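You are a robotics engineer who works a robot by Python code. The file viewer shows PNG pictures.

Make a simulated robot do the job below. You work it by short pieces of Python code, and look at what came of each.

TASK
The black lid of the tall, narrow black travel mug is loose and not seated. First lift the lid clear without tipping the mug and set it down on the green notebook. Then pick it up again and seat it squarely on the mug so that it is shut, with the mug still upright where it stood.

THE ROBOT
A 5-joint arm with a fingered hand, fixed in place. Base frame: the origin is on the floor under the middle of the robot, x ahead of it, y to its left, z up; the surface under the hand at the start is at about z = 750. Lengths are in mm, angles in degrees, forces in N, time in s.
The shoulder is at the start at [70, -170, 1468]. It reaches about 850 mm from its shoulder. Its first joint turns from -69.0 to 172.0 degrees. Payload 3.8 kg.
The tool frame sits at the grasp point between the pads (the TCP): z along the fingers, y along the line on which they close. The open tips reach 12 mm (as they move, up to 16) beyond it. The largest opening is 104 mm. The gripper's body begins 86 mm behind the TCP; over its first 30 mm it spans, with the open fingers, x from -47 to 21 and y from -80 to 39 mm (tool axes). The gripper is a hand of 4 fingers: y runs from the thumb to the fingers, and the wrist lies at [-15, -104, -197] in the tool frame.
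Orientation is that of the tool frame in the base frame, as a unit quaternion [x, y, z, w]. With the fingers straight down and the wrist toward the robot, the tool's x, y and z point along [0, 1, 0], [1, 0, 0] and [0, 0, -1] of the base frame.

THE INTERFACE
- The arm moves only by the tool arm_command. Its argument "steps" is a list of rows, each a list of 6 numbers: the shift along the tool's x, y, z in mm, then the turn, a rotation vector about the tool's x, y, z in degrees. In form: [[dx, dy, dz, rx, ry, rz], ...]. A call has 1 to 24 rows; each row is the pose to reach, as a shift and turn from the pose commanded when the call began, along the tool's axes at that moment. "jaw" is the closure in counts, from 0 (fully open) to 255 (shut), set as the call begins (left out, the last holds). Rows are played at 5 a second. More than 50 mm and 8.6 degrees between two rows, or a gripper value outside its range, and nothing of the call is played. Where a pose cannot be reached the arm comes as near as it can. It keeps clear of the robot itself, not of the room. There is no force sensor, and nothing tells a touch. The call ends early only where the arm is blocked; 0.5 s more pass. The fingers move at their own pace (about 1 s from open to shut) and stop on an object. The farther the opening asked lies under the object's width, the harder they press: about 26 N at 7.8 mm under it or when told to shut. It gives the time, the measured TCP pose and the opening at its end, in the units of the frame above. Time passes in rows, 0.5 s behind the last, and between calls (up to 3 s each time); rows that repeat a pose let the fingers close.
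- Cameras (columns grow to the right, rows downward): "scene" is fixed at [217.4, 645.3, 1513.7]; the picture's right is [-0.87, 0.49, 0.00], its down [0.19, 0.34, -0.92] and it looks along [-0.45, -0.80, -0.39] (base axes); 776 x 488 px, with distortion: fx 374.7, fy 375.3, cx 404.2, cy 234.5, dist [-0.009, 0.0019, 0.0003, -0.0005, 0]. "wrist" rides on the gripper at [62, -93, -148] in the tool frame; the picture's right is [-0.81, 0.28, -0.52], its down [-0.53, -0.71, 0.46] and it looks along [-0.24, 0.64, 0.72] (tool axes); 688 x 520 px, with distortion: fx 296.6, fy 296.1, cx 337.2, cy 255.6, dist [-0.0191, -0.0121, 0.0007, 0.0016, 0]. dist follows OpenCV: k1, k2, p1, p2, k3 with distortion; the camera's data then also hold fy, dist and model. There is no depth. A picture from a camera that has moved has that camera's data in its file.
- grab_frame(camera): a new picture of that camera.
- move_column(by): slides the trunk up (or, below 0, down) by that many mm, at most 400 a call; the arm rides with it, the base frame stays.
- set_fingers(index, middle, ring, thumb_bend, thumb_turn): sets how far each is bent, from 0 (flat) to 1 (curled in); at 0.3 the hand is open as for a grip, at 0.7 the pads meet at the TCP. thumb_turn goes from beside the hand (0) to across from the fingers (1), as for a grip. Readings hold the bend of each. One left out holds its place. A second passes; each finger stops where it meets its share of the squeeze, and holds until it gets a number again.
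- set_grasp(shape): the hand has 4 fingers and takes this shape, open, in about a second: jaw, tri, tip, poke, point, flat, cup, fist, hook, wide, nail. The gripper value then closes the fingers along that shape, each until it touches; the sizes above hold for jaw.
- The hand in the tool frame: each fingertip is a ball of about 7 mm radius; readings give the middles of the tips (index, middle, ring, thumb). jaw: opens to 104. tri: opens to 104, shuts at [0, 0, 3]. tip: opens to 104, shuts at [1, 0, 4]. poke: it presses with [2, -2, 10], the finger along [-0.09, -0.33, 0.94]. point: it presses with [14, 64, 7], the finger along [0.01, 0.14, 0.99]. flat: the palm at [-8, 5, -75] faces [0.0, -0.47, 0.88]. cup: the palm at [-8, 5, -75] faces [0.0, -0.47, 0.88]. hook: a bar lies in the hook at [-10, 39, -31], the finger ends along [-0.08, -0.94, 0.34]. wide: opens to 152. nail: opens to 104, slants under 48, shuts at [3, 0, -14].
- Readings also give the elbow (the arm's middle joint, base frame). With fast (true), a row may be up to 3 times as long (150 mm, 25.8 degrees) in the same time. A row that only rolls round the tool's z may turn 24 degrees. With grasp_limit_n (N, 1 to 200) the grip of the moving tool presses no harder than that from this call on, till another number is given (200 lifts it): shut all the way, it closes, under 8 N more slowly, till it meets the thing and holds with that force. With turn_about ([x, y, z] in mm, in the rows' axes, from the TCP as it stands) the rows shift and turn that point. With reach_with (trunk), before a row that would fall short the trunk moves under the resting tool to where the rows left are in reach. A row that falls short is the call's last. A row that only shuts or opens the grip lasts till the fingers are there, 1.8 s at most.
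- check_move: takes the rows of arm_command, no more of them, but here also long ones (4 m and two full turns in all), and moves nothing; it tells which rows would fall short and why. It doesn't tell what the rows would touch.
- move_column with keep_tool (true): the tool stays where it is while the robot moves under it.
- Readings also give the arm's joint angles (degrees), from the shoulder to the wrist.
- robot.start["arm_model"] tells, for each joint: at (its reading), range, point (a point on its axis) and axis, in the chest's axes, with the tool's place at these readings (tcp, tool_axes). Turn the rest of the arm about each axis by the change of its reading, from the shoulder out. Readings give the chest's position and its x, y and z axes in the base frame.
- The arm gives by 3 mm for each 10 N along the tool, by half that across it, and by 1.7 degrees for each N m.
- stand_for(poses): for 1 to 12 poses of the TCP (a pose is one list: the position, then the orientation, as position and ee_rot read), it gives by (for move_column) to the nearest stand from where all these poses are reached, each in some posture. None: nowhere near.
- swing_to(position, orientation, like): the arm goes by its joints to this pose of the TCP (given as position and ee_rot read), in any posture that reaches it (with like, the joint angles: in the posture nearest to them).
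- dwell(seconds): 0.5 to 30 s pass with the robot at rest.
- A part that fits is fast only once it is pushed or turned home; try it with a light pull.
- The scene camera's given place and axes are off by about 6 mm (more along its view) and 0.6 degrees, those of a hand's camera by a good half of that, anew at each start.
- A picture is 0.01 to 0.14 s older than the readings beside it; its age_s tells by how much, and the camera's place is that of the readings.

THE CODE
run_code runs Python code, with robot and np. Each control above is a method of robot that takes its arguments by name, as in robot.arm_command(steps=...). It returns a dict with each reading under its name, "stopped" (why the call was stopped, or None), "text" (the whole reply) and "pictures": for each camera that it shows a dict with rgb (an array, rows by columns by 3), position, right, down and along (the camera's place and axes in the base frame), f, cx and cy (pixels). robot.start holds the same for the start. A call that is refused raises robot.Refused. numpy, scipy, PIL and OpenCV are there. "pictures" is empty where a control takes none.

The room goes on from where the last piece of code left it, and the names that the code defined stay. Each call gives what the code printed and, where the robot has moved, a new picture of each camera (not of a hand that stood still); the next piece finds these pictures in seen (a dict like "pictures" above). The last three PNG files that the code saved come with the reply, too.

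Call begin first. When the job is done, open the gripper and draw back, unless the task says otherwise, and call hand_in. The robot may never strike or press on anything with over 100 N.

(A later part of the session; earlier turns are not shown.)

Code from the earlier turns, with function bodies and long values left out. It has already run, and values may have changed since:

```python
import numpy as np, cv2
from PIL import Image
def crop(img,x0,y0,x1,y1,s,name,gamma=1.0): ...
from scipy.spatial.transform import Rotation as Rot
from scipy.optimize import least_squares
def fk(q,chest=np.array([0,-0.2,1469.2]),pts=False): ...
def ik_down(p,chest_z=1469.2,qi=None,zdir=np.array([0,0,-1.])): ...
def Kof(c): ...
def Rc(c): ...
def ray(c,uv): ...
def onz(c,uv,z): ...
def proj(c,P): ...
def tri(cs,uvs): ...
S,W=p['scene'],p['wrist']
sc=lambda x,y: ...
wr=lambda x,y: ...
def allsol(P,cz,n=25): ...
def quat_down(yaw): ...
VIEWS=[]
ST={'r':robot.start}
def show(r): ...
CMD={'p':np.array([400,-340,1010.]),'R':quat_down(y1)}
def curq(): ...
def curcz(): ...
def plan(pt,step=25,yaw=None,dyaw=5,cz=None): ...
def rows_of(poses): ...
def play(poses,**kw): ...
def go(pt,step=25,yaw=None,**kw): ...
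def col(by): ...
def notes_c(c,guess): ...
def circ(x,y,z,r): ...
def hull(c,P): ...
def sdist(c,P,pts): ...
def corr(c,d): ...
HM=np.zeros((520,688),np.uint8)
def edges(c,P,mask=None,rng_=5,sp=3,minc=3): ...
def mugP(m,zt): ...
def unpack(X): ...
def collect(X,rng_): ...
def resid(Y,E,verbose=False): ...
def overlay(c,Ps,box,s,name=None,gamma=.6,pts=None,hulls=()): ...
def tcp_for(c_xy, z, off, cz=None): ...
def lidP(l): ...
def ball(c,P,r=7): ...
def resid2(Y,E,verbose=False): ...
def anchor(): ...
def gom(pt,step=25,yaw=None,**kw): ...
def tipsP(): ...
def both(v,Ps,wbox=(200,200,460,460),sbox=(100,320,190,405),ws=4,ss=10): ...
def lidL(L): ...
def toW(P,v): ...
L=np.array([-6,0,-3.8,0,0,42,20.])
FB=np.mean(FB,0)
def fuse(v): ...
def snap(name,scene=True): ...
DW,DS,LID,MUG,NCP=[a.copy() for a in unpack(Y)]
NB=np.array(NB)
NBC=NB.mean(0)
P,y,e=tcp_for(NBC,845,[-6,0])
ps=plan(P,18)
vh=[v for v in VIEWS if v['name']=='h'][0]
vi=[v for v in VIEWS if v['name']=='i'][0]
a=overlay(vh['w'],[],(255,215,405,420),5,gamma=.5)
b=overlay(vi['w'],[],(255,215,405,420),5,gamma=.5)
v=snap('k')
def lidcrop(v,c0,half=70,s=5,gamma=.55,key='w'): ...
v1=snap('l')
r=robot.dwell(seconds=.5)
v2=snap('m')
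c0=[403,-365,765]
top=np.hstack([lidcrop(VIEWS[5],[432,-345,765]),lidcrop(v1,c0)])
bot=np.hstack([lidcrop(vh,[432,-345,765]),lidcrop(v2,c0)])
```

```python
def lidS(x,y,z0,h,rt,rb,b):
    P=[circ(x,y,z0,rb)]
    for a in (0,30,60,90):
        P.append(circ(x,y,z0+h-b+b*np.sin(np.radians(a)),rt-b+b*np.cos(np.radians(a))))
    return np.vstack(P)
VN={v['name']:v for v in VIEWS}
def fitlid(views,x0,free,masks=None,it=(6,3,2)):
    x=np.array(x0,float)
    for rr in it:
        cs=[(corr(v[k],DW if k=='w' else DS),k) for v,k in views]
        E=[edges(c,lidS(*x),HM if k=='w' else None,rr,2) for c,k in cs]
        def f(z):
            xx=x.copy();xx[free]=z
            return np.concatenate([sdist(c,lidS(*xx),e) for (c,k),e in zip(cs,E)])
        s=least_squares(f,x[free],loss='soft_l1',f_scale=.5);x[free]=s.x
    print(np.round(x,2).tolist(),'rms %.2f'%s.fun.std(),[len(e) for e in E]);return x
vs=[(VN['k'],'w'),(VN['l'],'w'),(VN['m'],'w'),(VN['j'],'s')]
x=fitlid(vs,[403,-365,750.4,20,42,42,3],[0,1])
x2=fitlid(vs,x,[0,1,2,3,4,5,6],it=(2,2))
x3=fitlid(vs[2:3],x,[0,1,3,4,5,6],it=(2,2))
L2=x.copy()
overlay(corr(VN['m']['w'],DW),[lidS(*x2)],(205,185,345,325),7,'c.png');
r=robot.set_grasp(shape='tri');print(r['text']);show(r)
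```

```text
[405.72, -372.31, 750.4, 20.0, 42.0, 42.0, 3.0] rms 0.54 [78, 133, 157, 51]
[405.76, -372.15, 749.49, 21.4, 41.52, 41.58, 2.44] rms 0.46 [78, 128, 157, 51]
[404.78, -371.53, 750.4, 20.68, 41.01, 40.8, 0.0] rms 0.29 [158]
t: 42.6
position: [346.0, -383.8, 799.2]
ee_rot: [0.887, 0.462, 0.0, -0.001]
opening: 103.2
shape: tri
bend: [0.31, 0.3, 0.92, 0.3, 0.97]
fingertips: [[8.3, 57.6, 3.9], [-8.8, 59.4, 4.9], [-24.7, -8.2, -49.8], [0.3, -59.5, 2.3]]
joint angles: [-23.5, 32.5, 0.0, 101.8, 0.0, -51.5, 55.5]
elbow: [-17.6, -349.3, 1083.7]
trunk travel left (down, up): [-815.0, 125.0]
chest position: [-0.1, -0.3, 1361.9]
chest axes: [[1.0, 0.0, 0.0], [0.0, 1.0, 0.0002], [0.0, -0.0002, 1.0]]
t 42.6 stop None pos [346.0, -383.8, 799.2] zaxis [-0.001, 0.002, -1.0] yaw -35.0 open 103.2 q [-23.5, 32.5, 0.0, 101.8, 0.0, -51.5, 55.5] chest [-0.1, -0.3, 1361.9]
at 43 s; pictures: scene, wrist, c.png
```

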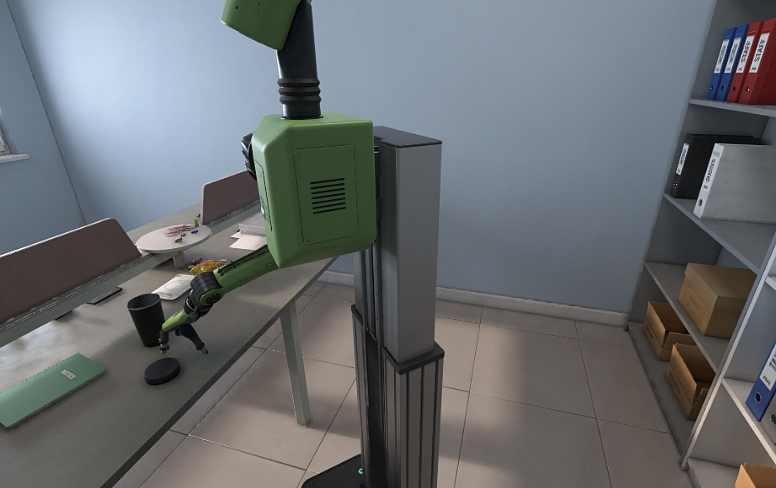

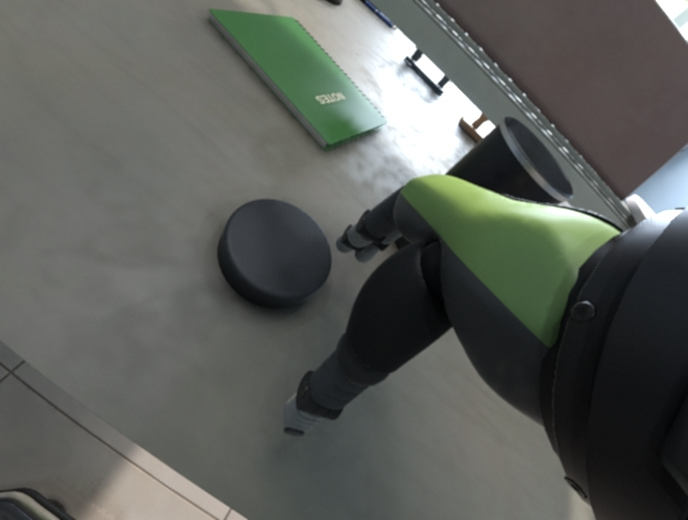

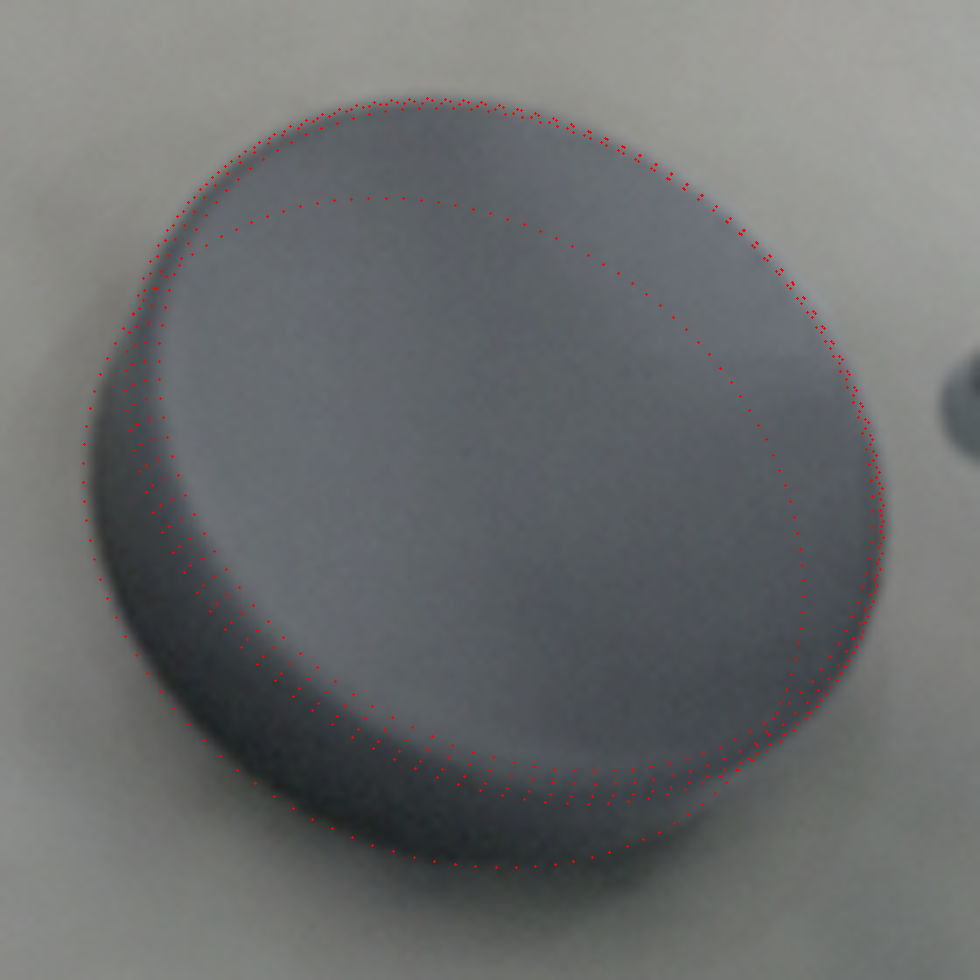

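```python
LR,LH,LB=41.4,20.7,1.5
def fused_now():
    rr=ST['r'];pf,Rf=fk(np.array(rr['joint angles']),np.array(rr['chest position']))
    return (np.array(rr['position'])+pf-FB)/2, Rot.from_quat([rr['ee_rot'],Rot.from_matrix(Rf).as_quat()]).mean()
def anchor(): CMD['p'],CMD['R']=fused_now()
LC=np.array([405.4,-372.0])
P,y,e=tcp_for(LC,800,[0,0]);gom(P,20)
P,y,e=tcp_for(LC,770,[0,0]);gom(P,8)
r=robot.dwell(seconds=.5);show(r);v=snap('n');print(v['pos'])
x=fitlid([(v,'w')],[*LC,750.2,LH,LR,LR,LB],[0,1])
both(v,[lidS(*x)],sbox=(115,315,205,400))
```

```text
t 43.9 stop None pos [405.7, -373.4, 799.4] zaxis [0.004, -0.003, -1.0] yaw -34.6 open 103.2 q [-12.7, 27.3, 0.0, 95.6, 0.0, -54.2, 47.6] chest [-0.0, -0.3, 1361.9]
   err [ 0.3 -1.4 -0.6]
t 45.3 stop None pos [404.9, -371.3, 771.2] zaxis [0.002, 0.001, -1.0] yaw -32.2 open 103.2 q [-11.8, 25.3, 0.0, 89.5, 0.0, -48.1, 44.2] chest [-0.2, -0.3, 1361.9]
   err [-0.5  0.7  1.2]
t 45.8 stop None pos [404.9, -371.4, 771.2] zaxis [0.002, 0.001, -1.0] yaw -32.2 open 103.2 q [-11.8, 25.3, 0.0, 89.5, 0.0, -48.1, 44.2] chest [-0.1, -0.3, 1361.9]
[ 404.1 -371.2  770.9]
[405.3, -371.72, 750.2, 20.7, 41.4, 41.4, 1.5] rms 0.20 [96]
at 46 s; pictures: scene, wrist, c.png, s.png
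```

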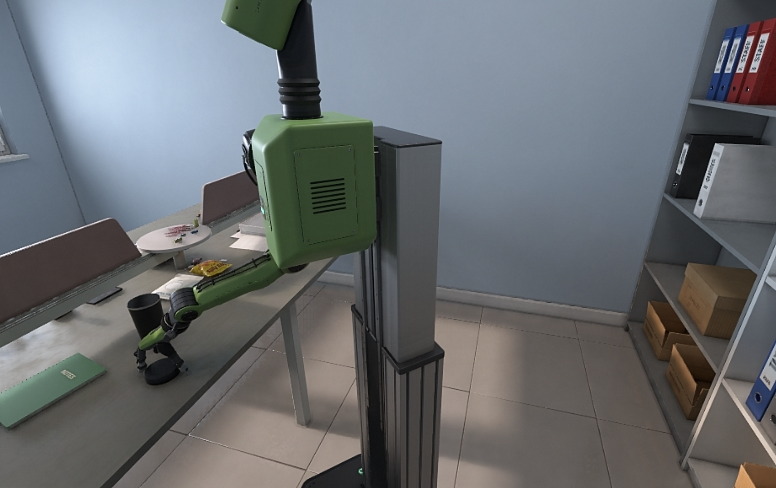

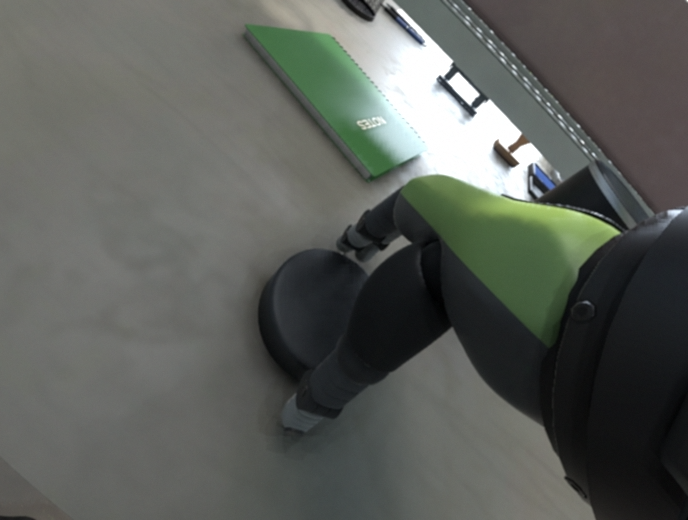

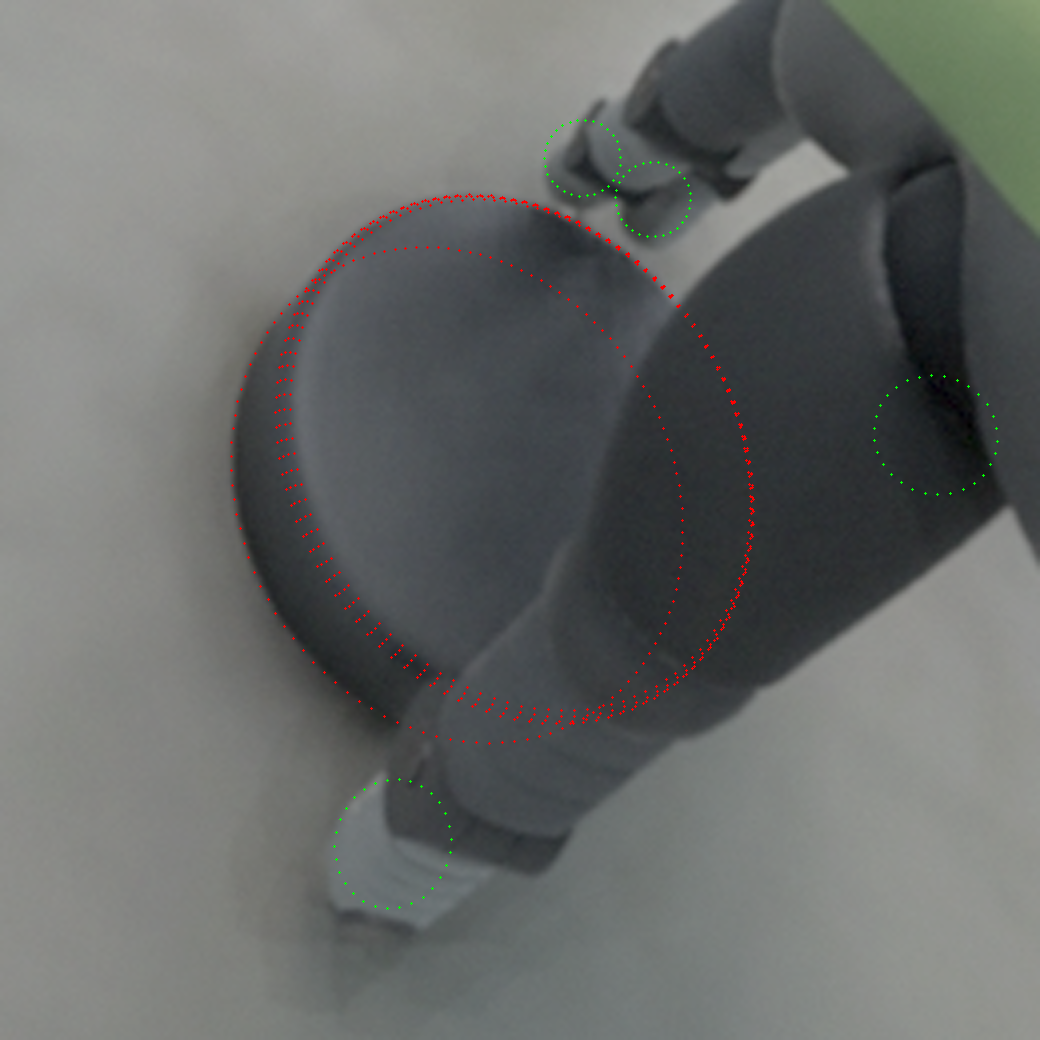

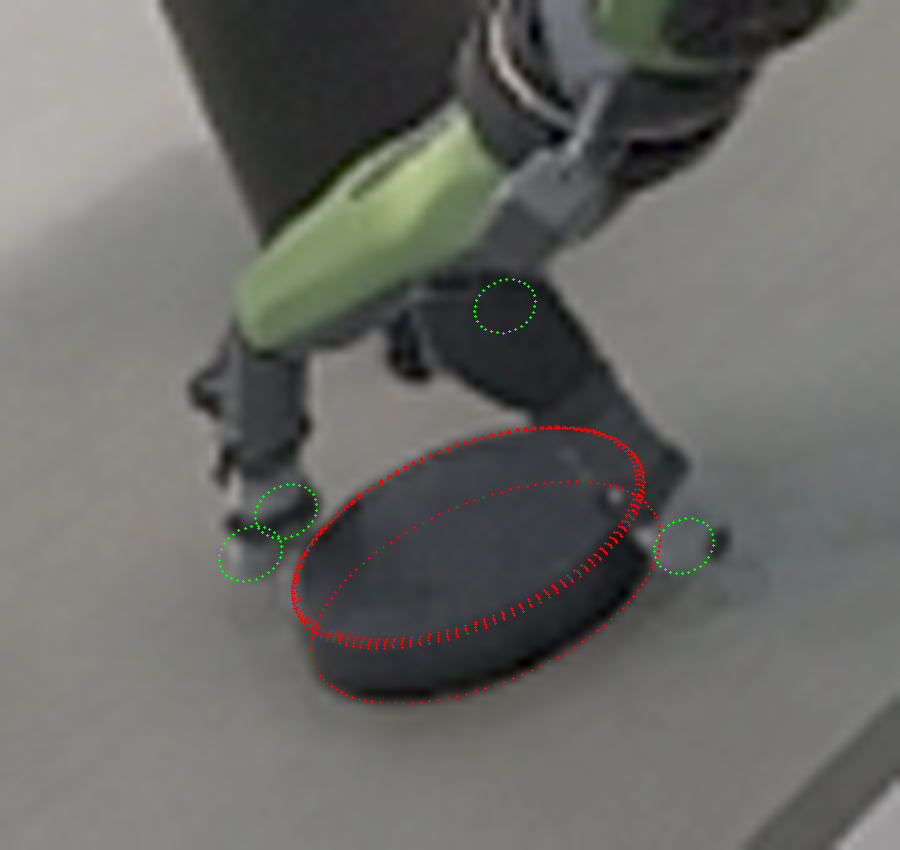

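```python
def nudge(d,n=2,**kw):
    # pure base-frame shift from the commanded pose, yaw following the arm's kinematics
    d=np.array(d,float);cz=curcz();q=curq()
    _,ya,_=ik_down(CMD['p'],cz,q);_,yb,_=ik_down(CMD['p']+d,cz,q)
    return play([(CMD['p']+d*s,Rot.from_euler('z',(yb-ya)*s,degrees=True)*CMD['R']) for s in np.linspace(0,1,n+1)[1:]],**kw)
CMD['p']=v['pos'].copy();CMD['R']=Rot.from_quat(v['rot'])
go([405.3,-371.7,763.0],3)
print('fused',fused_now()[0])
r=robot.arm_command(steps=[[0]*6]*6,jaw=255,grasp_limit_n=12);show(r);print(r['fingertips'],r['bend'])
def lidT(L): # in tool frame: centre of top xyz, tilts
    P=lidS(0,0,-LH,LH,LR,LR,LB)*[1,1,-1]
    return Rot.from_rotvec(np.radians([L[3],L[4],0])).apply(P)+L[:3]
HMC=np.zeros((520,688),np.uint8)
cv2.fillPoly(HMC,[np.array([(328,250),(360,205),(405,172),(450,168),(688,195),(688,520),(580,520),(535,420),(450,335),(385,395),(340,415),(285,410),(284,372),(305,362),(335,340),(348,295),(355,275),(340,262)])],1)
def inhand(v,L0,free=[0,1],rr=(4,2),pr=True):
    c=corr(v['w'],DW);x=np.array(L0,float)
    for r_ in rr:
        e=edges(c,toW(lidT(x),v),HMC,r_,1.5)
        def f(z):
            xx=x.copy();xx[free]=z;return sdist(c,toW(lidT(xx),v),e)
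        s=least_squares(f,x[free],loss='soft_l1',f_scale=.5);x[free]=s.x
    if pr: print('  inhand',np.round(x,2).tolist(),'rms %.2f'%s.fun.std(),len(e))
    return x
v=snap('o');L=np.array([0,0,v['pos'][2]-770.9,0,0]);L=inhand(v,L);L0=L.copy()
nudge([0,0,6],3)
for k in range(4):
    r=robot.dwell(seconds=2.5);ST['r']=r;print(r['t'],r['opening'],r['fingertips'],r['bend'])
    v=snap('p%d'%k,k==3);inhand(v,L);inhand(v,L,[0,1,2])
both(v,[toW(lidT(L),v)],sbox=(115,315,205,400))
```

```text
t 47.4 stop None pos [405.0, -372.2, 762.1] zaxis [0.002, 0.001, -1.0] yaw -31.8 open 103.2 q [-11.1, 24.9, 0.0, 87.3, 0.0, -46.2, 43.3] chest [-0.1, -0.3, 1361.9]
   err [-0.3 -0.5 -0.9]
fused [ 405.5 -372.7  763. ]
t 49.7 stop None pos [405.1, -372.3, 762.4] zaxis [0.002, 0.001, -1.0] yaw -31.8 open 87.2 q [-11.2, 24.9, 0.0, 87.3, 0.0, -46.2, 43.3] chest [-0.1, -0.3, 1361.9]
[[9.0, 45.6, 5.8], [-9.3, 44.1, 3.1], [-25.4, -6.3, -63.0], [1.0, -47.8, 4.6]] [0.38, 0.42, 1.0, 0.35, 0.98]
  inhand [0.81, -2.75, -7.67, 0.0, 0.0] rms 0.18 116
t 50.7 stop None pos [404.7, -372.7, 770.3] zaxis [0.003, -0.001, -1.0] yaw -32.0 open 86.8 q [-11.5, 25.2, 0.0, 89.0, 0.0, -47.6, 43.7] chest [-0.1, -0.3, 1361.9]
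   err [-0.6 -1.   1.3]
53.2 86.5 [[9.0, 45.6, 5.8], [-9.2, 42.8, 3.8], [-25.5, -5.4, -64.3], [0.1, -49.7, 4.1]] [0.38, 0.42, 1.0, 0.36, 0.99]
  inhand [0.47, -3.55, -7.67, 0.0, 0.0] rms 0.50 100
  inhand [1.1, -8.02, -14.33, 0.0, 0.0] rms 0.63 106
55.7 85.9 [[9.0, 45.6, 5.8], [-9.2, 42.8, 3.8], [-25.5, -5.4, -64.3], [0.1, -49.7, 4.1]] [0.38, 0.42, 1.0, 0.36, 0.98]
  inhand [0.6, -3.49, -7.67, 0.0, 0.0] rms 0.41 93
  inhand [1.19, -7.58, -13.63, 0.0, 0.0] rms 0.58 106
58.2 85.9 [[9.0, 45.6, 5.8], [-9.2, 42.8, 3.8], [-25.5, -5.4, -64.3], [0.1, -49.7, 4.1]] [0.38, 0.42, 1.0, 0.36, 0.98]
  inhand [0.6, -3.46, -7.67, 0.0, 0.0] rms 0.40 92
  inhand [1.26, -8.03, -14.24, 0.0, 0.0] rms 0.61 107
60.7 85.9 [[9.0, 45.6, 5.8], [-9.2, 42.8, 3.8], [-25.5, -5.4, -64.3], [0.1, -49.7, 4.1]] [0.38, 0.42, 1.0, 0.36, 0.98]
  inhand [0.6, -3.52, -7.67, 0.0, 0.0] rms 0.46 96
  inhand [1.21, -7.81, -13.96, 0.0, 0.0] rms 0.60 107
at 61 s; pictures: scene, wrist, c.png, s.png
```

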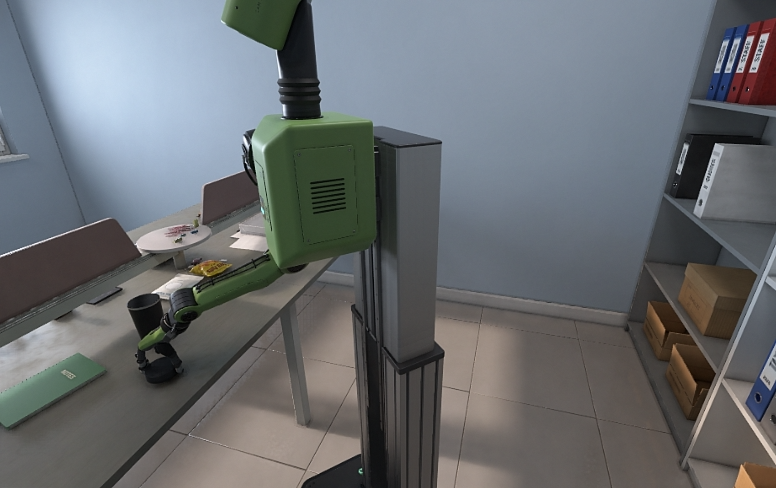

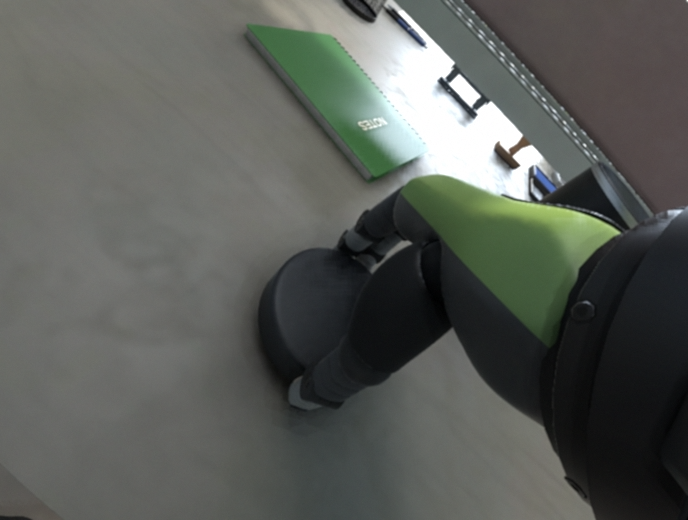

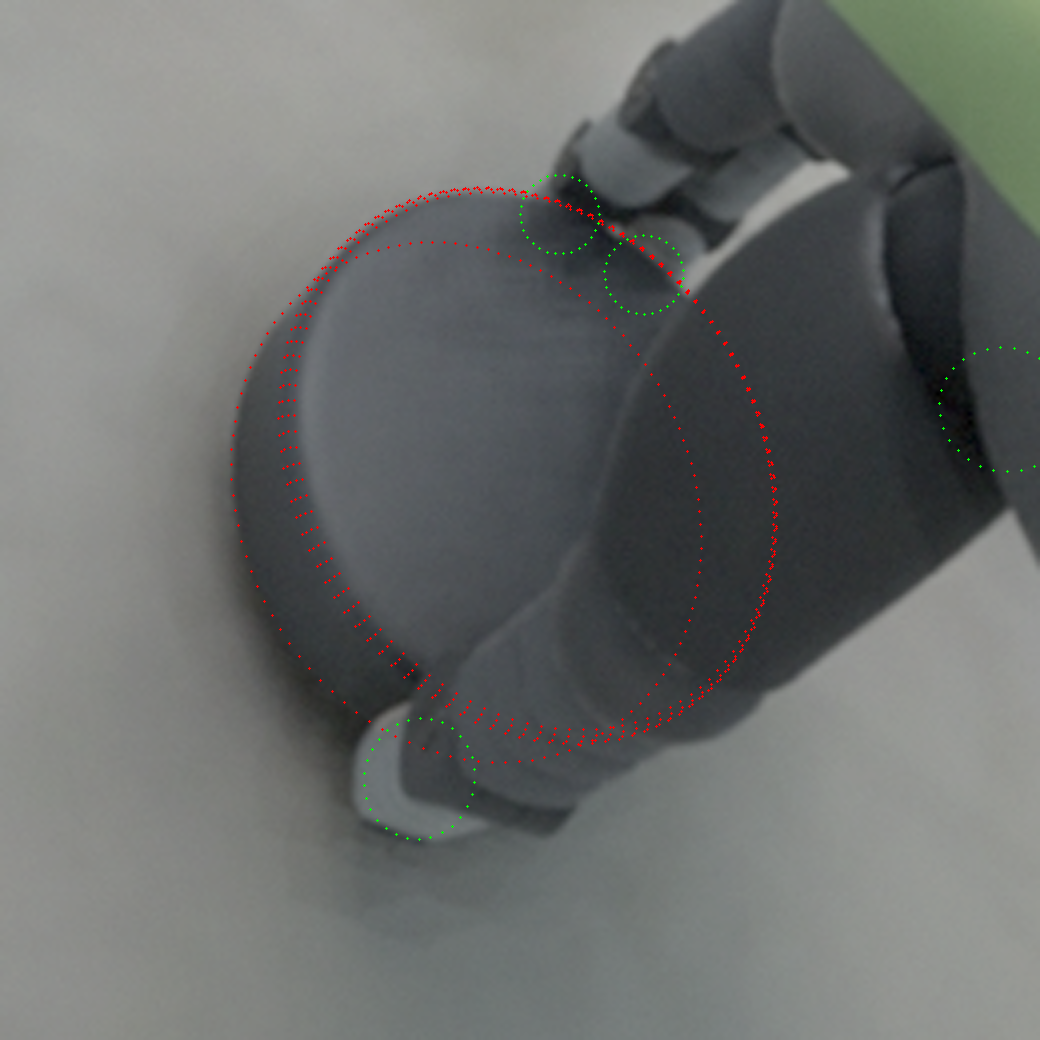

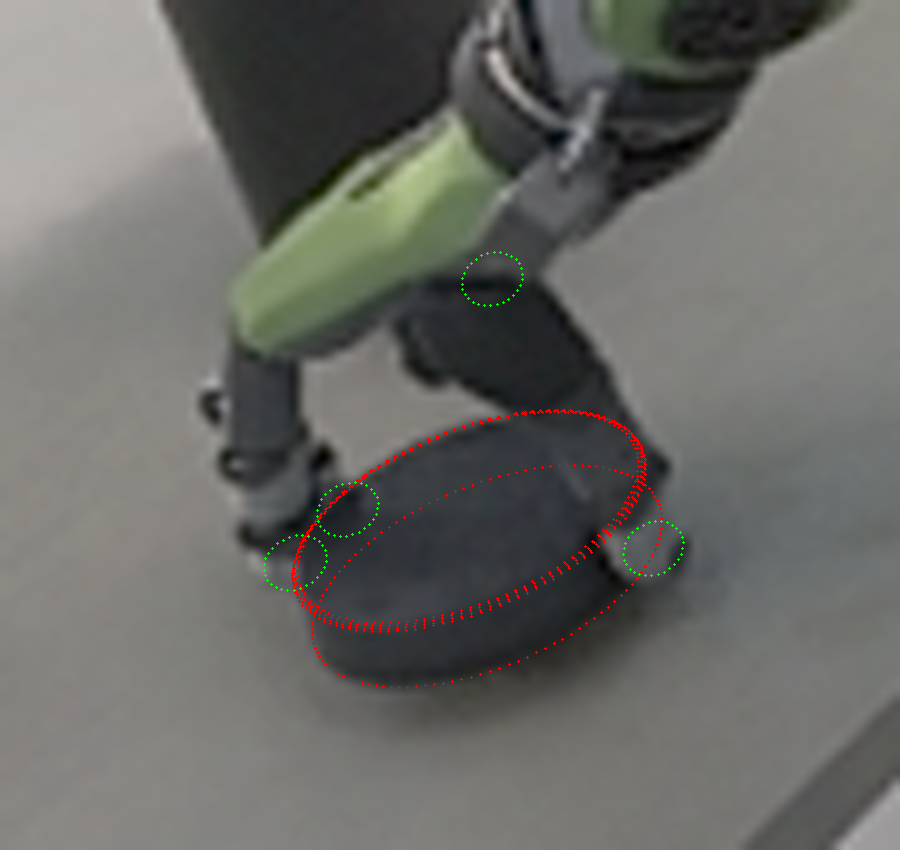

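```python
def held():
    r=ST['r'];ft=np.array(r['fingertips']);w=(ft[0,1]+ft[1,1])/2-ft[3,1]
    print('   held w %.1f'%w,r['fingertips'])
    assert 89<w<100,'grip changed'
for k in range(4):
    gom([405,-372,803],6);held()
    col(-29);held()
r=robot.dwell(seconds=.5);show(r)
v=snap('q');inhand(v,L);both(v,[toW(lidT(L),v)],sbox=(115,315,205,400))
```

```text
t 62.3 stop None pos [405.5, -371.8, 802.9] zaxis [-0.003, 0.001, -1.0] yaw -35.3 open 85.9 q [-12.5, 27.2, 0.0, 96.4, 0.0, -55.9, 47.9] chest [-0.0, -0.3, 1361.9]
   err [ 0.5  0.2 -0.1]
   held w 93.9 [[9.0, 45.6, 5.8], [-9.2, 42.8, 3.8], [-25.5, -5.4, -64.3], [0.1, -49.7, 4.1]]
t 63.3 stop None pos [404.5, -372.1, 773.9] zaxis [-0.003, 0.001, -1.0] yaw -35.2 open 85.9 q [-12.5, 27.2, 0.0, 96.1, 0.0, -55.6, 47.9] chest [-0.1, 0.9, 1334.7]
   err [-0.5 -0.1 -0.1]
   held w 93.9 [[9.0, 45.6, 5.8], [-9.2, 42.8, 3.8], [-25.5, -5.4, -64.3], [0.1, -49.7, 4.1]]
t 64.8 stop None pos [406.1, -372.7, 803.0] zaxis [-0.002, -0.001, -1.0] yaw -38.3 open 85.9 q [-13.0, 29.1, 0.0, 102.2, 0.0, -62.5, 51.8] chest [0.0, 0.6, 1334.8]
   err [ 1.1 -0.7  0. ]
   held w 93.9 [[9.0, 45.6, 5.8], [-9.2, 42.8, 3.8], [-25.5, -5.4, -64.3], [0.1, -49.7, 4.1]]
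t 65.7 stop None pos [405.3, -371.8, 773.6] zaxis [-0.002, -0.001, -1.0] yaw -38.3 open 85.9 q [-12.9, 29.0, 0.0, 102.1, 0.0, -62.4, 51.7] chest [0.1, 0.0, 1305.9]
   err [ 0.3  0.2 -0.4]
   held w 93.9 [[9.0, 45.6, 5.8], [-9.2, 42.8, 3.8], [-25.5, -5.4, -64.3], [0.1, -49.7, 4.1]]
t 67.1 stop None pos [404.3, -371.0, 803.0] zaxis [0.001, -0.002, -1.0] yaw -41.6 open 85.9 q [-13.0, 30.7, 0.0, 107.9, 0.0, -69.7, 55.5] chest [0.1, -0.2, 1306.0]
   err [-0.7  1.   0. ]
   held w 93.9 [[9.0, 45.6, 5.8], [-9.2, 42.8, 3.8], [-25.5, -5.4, -64.3], [0.1, -49.7, 4.1]]
t 68.1 stop None pos [405.0, -372.0, 775.1] zaxis [0.001, -0.002, -1.0] yaw -41.6 open 85.9 q [-13.0, 30.7, 0.0, 107.9, 0.0, -69.6, 55.5] chest [0.3, 0.1, 1277.3]
   err [0.  0.  1.1]
   held w 93.9 [[9.0, 45.6, 5.8], [-9.2, 42.8, 3.8], [-25.5, -5.4, -64.3], [0.1, -49.7, 4.1]]
t 69.5 stop None pos [403.9, -372.1, 803.9] zaxis [0.002, 0.001, -1.0] yaw -46.5 open 85.9 q [-12.0, 32.2, 0.0, 112.8, 0.0, -77.8, 59.9] chest [0.5, -0.1, 1277.3]
   err [-1.1 -0.1  0.9]
   held w 93.9 [[9.0, 45.6, 5.8], [-9.2, 42.8, 3.8], [-25.5, -5.4, -64.3], [0.1, -49.7, 4.1]]
t 70.5 stop None pos [403.6, -370.9, 774.3] zaxis [0.002, 0.001, -1.0] yaw -46.5 open 85.9 q [-11.9, 32.2, 0.0, 112.9, 0.0, -77.9, 59.8] chest [-0.2, 0.5, 1247.3]
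   err [-1.4  1.1  0.3]
   held w 93.9 [[9.0, 45.6, 5.8], [-9.2, 42.8, 3.8], [-25.5, -5.4, -64.3], [0.1, -49.7, 4.1]]
t 71.0 stop None pos [403.6, -371.0, 773.9] zaxis [0.002, 0.001, -1.0] yaw -46.5 open 85.9 q [-11.9, 32.2, 0.0, 112.8, 0.0, -77.9, 59.8] chest [-0.2, 0.4, 1247.4]
  inhand [0.51, -3.57, -7.67, 0.0, 0.0] rms 0.34 94
at 71 s; pictures: scene, wrist, c.png, s.png
```

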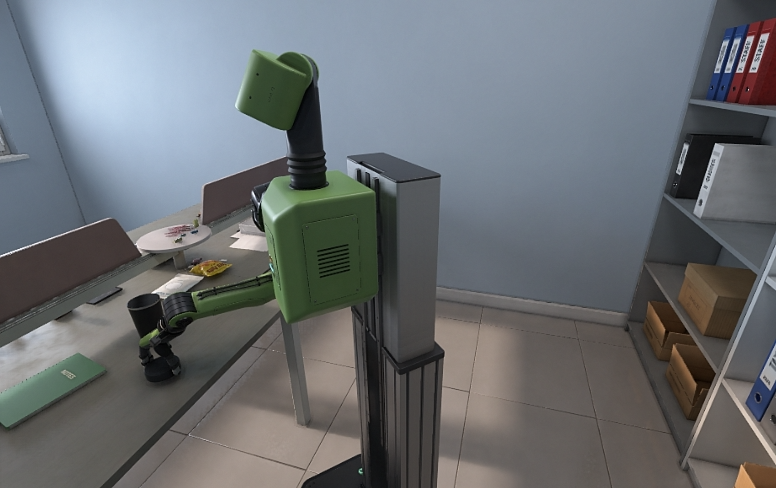

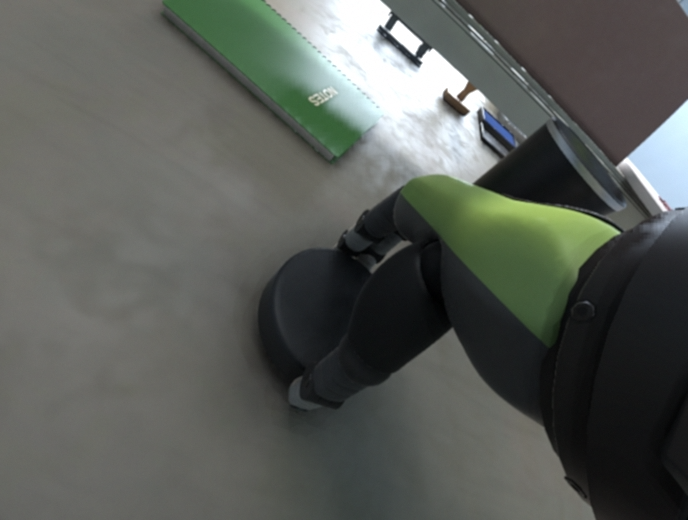

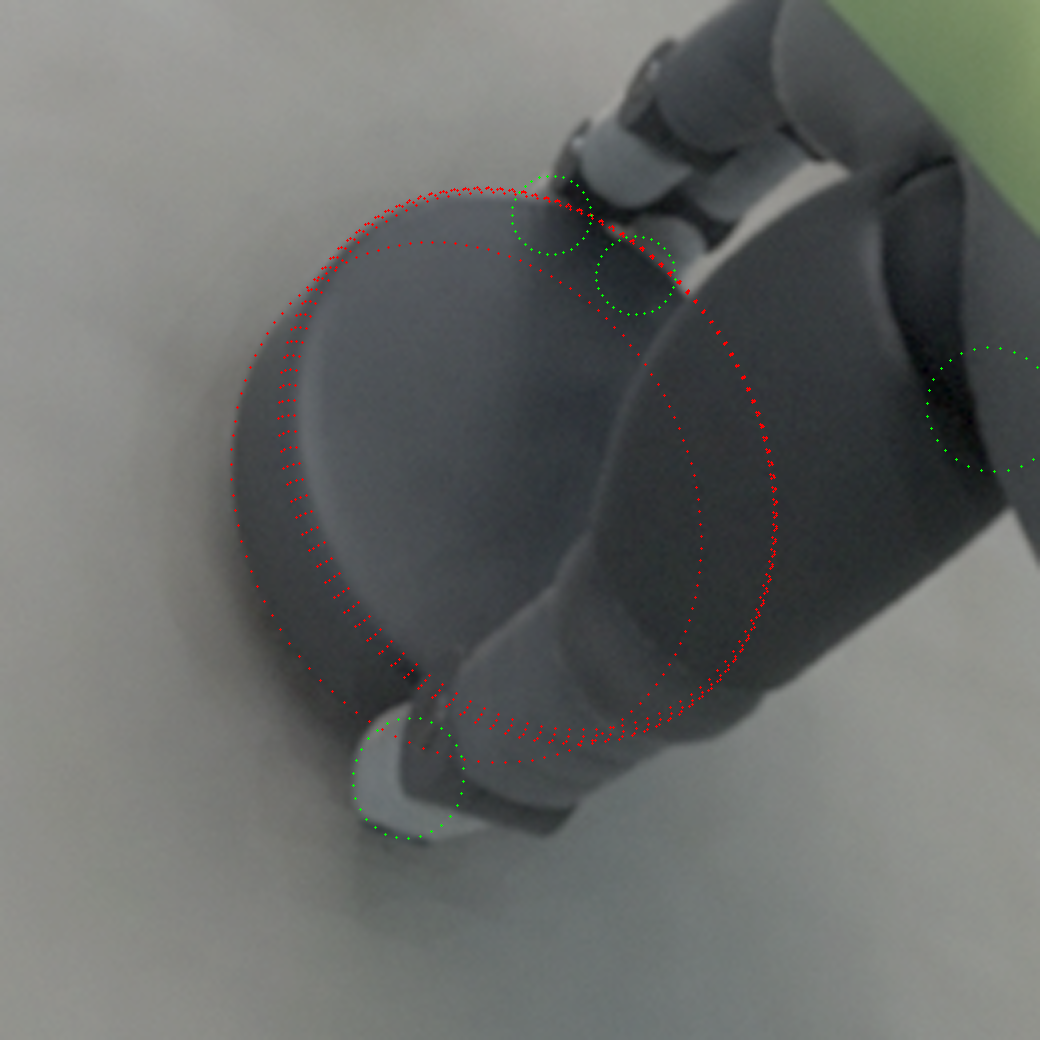

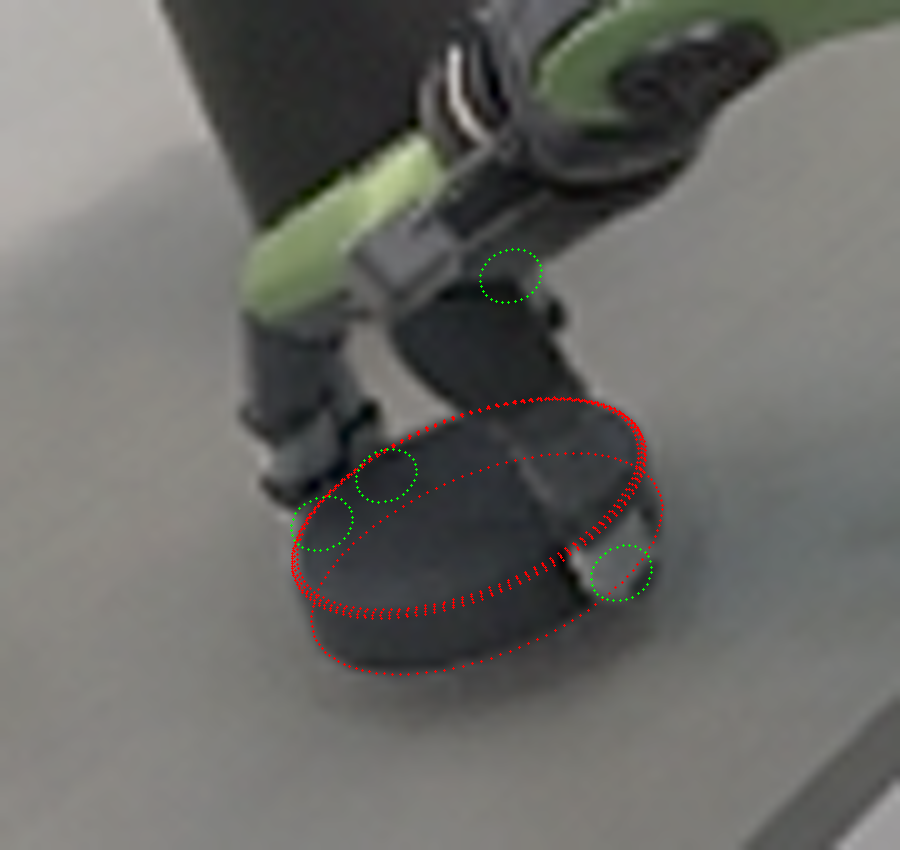

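```python
L=np.array([0.55,-3.5,-7.7,0,0])
gom([410,-368,795],6);held()
gom([520,-385,795],9);held()
P,y,e=tcp_for(NBC,795,L[:2]);print(P,y,e)
gom(P,9);held()
r=robot.dwell(seconds=.5);show(r)
v=snap('r');inhand(v,L);both(v,[toW(lidT(L),v),NB],wbox=(100,150,460,510),ws=3,sbox=(0,300,130,440),ss=7)
```

```text
t 72.2 stop None pos [410.0, -368.2, 795.0] zaxis [0.002, 0.001, -1.0] yaw -48.5 open 85.9 q [-9.6, 32.1, 0.0, 115.3, 0.0, -83.5, 60.5] chest [0.0, 0.4, 1247.4]
   err [ 0.  -0.2  0. ]
   held w 93.9 [[9.0, 45.6, 5.8], [-9.2, 42.8, 3.8], [-25.5, -5.4, -64.3], [0.1, -49.7, 4.1]]
t 75.2 stop None pos [519.2, -385.2, 795.3] zaxis [-0.006, -0.0, -1.0] yaw -44.6 open 85.9 q [10.0, 26.0, 0.0, 94.0, 0.0, -77.8, 45.9] chest [0.1, 0.3, 1247.4]
   err [-0.8 -0.2  0.3]
   held w 93.9 [[9.0, 45.6, 5.8], [-9.2, 42.8, 3.8], [-25.5, -5.4, -64.3], [0.1, -49.7, 4.1]]
[ 669.4 -459.9  795. ] -39.084964564197364 2.399999905478016e-05
t 79.5 stop None pos [671.7, -459.0, 796.0] zaxis [0.005, -0.002, -1.0] yaw -38.9 open 85.9 q [47.7, 23.3, 0.0, 31.9, 0.0, -47.7, 26.2] chest [0.0, 0.3, 1247.4]
   err [2.3 0.9 1. ]
   held w 93.9 [[9.0, 45.6, 5.8], [-9.2, 42.8, 3.8], [-25.5, -5.4, -64.3], [0.1, -49.7, 4.1]]
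t 80.0 stop None pos [671.3, -459.4, 796.1] zaxis [0.005, -0.002, -1.0] yaw -39.1 open 85.9 q [47.6, 23.3, 0.0, 32.2, 0.0, -47.8, 26.3] chest [-0.1, 0.3, 1247.4]
  inhand [0.5, -3.29, -7.7, 0.0, 0.0] rms 0.22 117
at 80 s; pictures: scene, wrist, c.png, s.png
```

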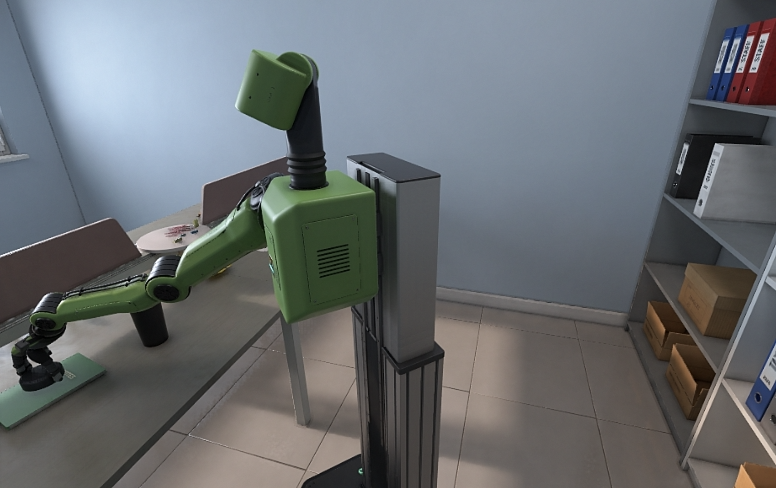

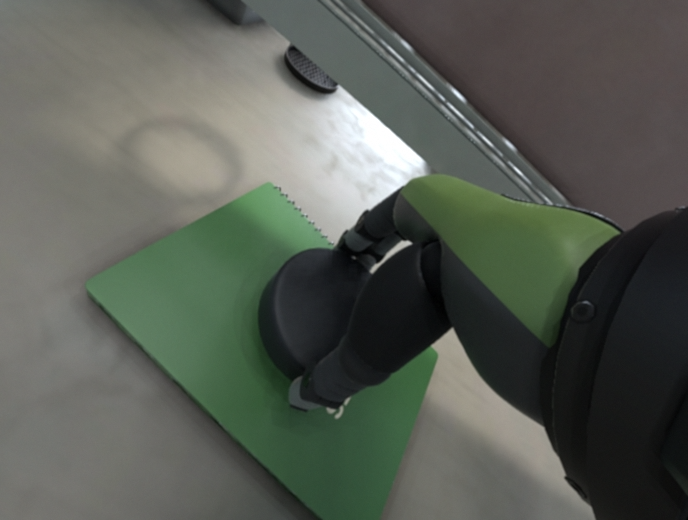

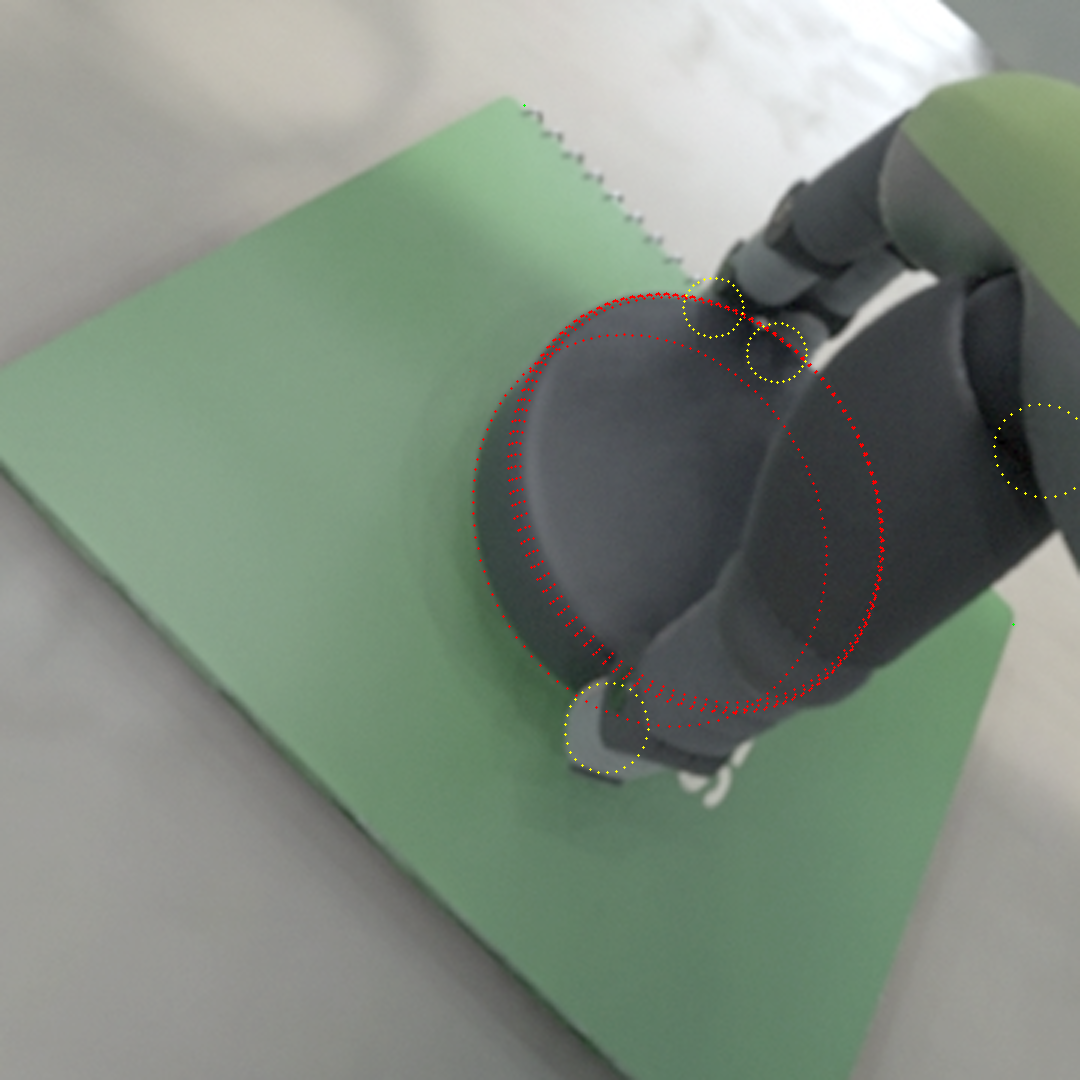

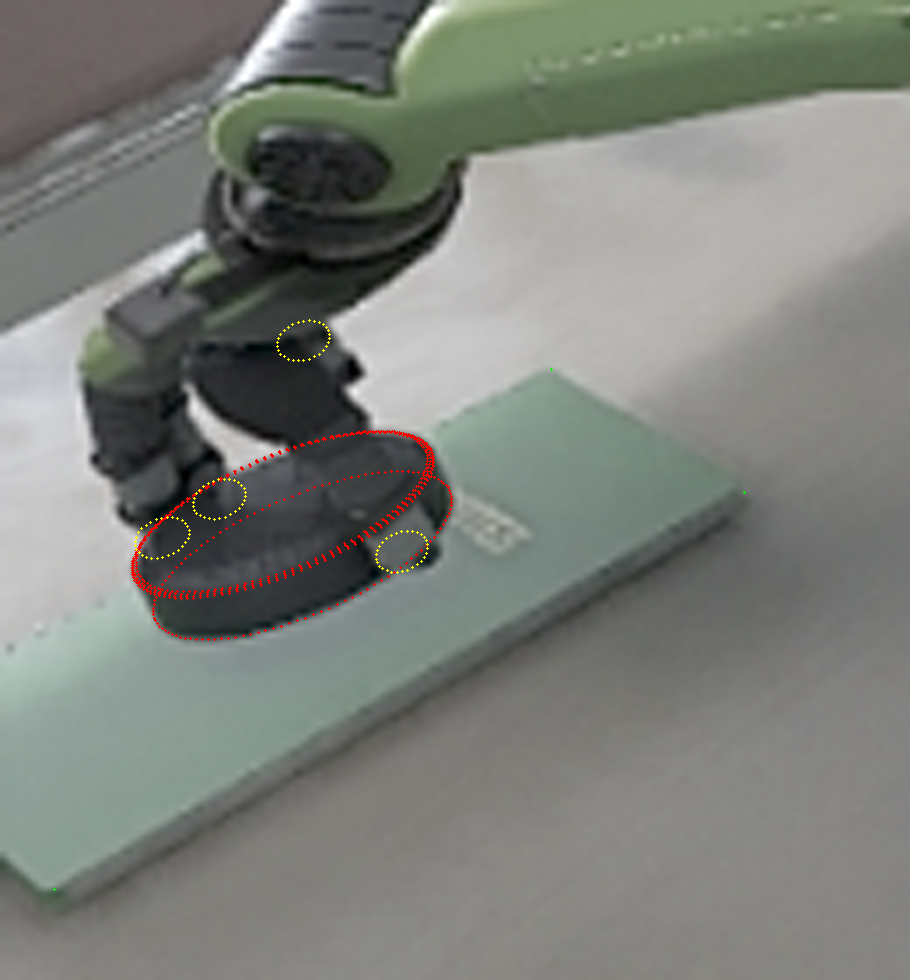

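```python
col(-14);held();anchor()
z0=CMD['p'][2]
for zt in (779,777,775,773.5):
    nudge([0,0,zt-CMD['p'][2]],2);print('  cmd',zt,'fused',fused_now()[0]);held()
v=snap('s');inhand(v,L);both(v,[toW(lidT(L),v),NB],wbox=(200,200,460,460),ws=4,sbox=(0,320,110,430),ss=8)
```

```text
t 80.9 stop None pos [670.9, -459.8, 781.8] zaxis [0.005, -0.002, -1.0] yaw -39.1 open 85.9 q [47.5, 23.3, 0.0, 32.2, 0.0, -47.8, 26.4] chest [-0.3, -0.5, 1232.5]
   err [1.5 0.1 0.8]
   held w 93.9 [[9.0, 45.6, 5.8], [-9.2, 42.8, 3.8], [-25.5, -5.4, -64.3], [0.1, -49.7, 4.1]]
t 81.7 stop None pos [670.2, -459.6, 779.8] zaxis [0.006, 0.001, -1.0] yaw -39.0 open 85.9 q [48.0, 23.2, 0.0, 30.9, 0.0, -46.8, 26.2] chest [0.0, -0.7, 1232.4]
   err [0.  0.3 0.8]
  cmd 779 fused [ 670.6 -459.7  779.3]
   held w 93.9 [[9.0, 45.6, 5.8], [-9.2, 42.8, 3.8], [-25.5, -5.4, -64.3], [0.1, -49.7, 4.1]]
t 82.6 stop None pos [669.3, -460.5, 777.7] zaxis [0.005, -0.002, -1.0] yaw -38.7 open 85.9 q [48.3, 23.2, 0.0, 30.0, 0.0, -46.1, 25.7] chest [0.0, -0.7, 1232.4]
   err [-0.9 -0.6  0.7]
  cmd 777 fused [ 670.1 -460.6  777.5]
   held w 93.9 [[9.0, 45.6, 5.8], [-9.2, 42.8, 3.8], [-25.5, -5.4, -64.3], [0.1, -49.7, 4.1]]
t 83.4 stop None pos [670.4, -459.7, 775.5] zaxis [0.006, -0.004, -1.0] yaw -38.7 open 85.9 q [48.5, 23.2, 0.0, 29.0, 0.0, -45.3, 25.7] chest [-0.2, -0.5, 1232.5]
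   err [0.2 0.2 0.5]
  cmd 775 fused [ 670.2 -460.4  775. ]
   held w 93.9 [[9.0, 45.6, 5.8], [-9.2, 42.8, 3.8], [-25.5, -5.4, -64.3], [0.1, -49.7, 4.1]]
t 84.0 stop None pos [670.6, -459.7, 775.2] zaxis [0.01, -0.002, -1.0] yaw -38.7 open 85.8 q [48.7, 23.1, 0.0, 28.5, 0.0, -44.9, 25.7] chest [-0.7, -0.4, 1232.5]
   err [0.4 0.2 1.7]
  cmd 773.5 fused [ 670.4 -459.9  774.5]
   held w 93.9 [[9.0, 45.6, 5.8], [-9.2, 42.8, 3.8], [-25.5, -5.4, -64.3], [0.1, -49.7, 4.1]]
  inhand [0.49, -3.19, -7.7, 0.0, 0.0] rms 0.26 117
at 84 s; pictures: scene, wrist, c.png, s.png
```

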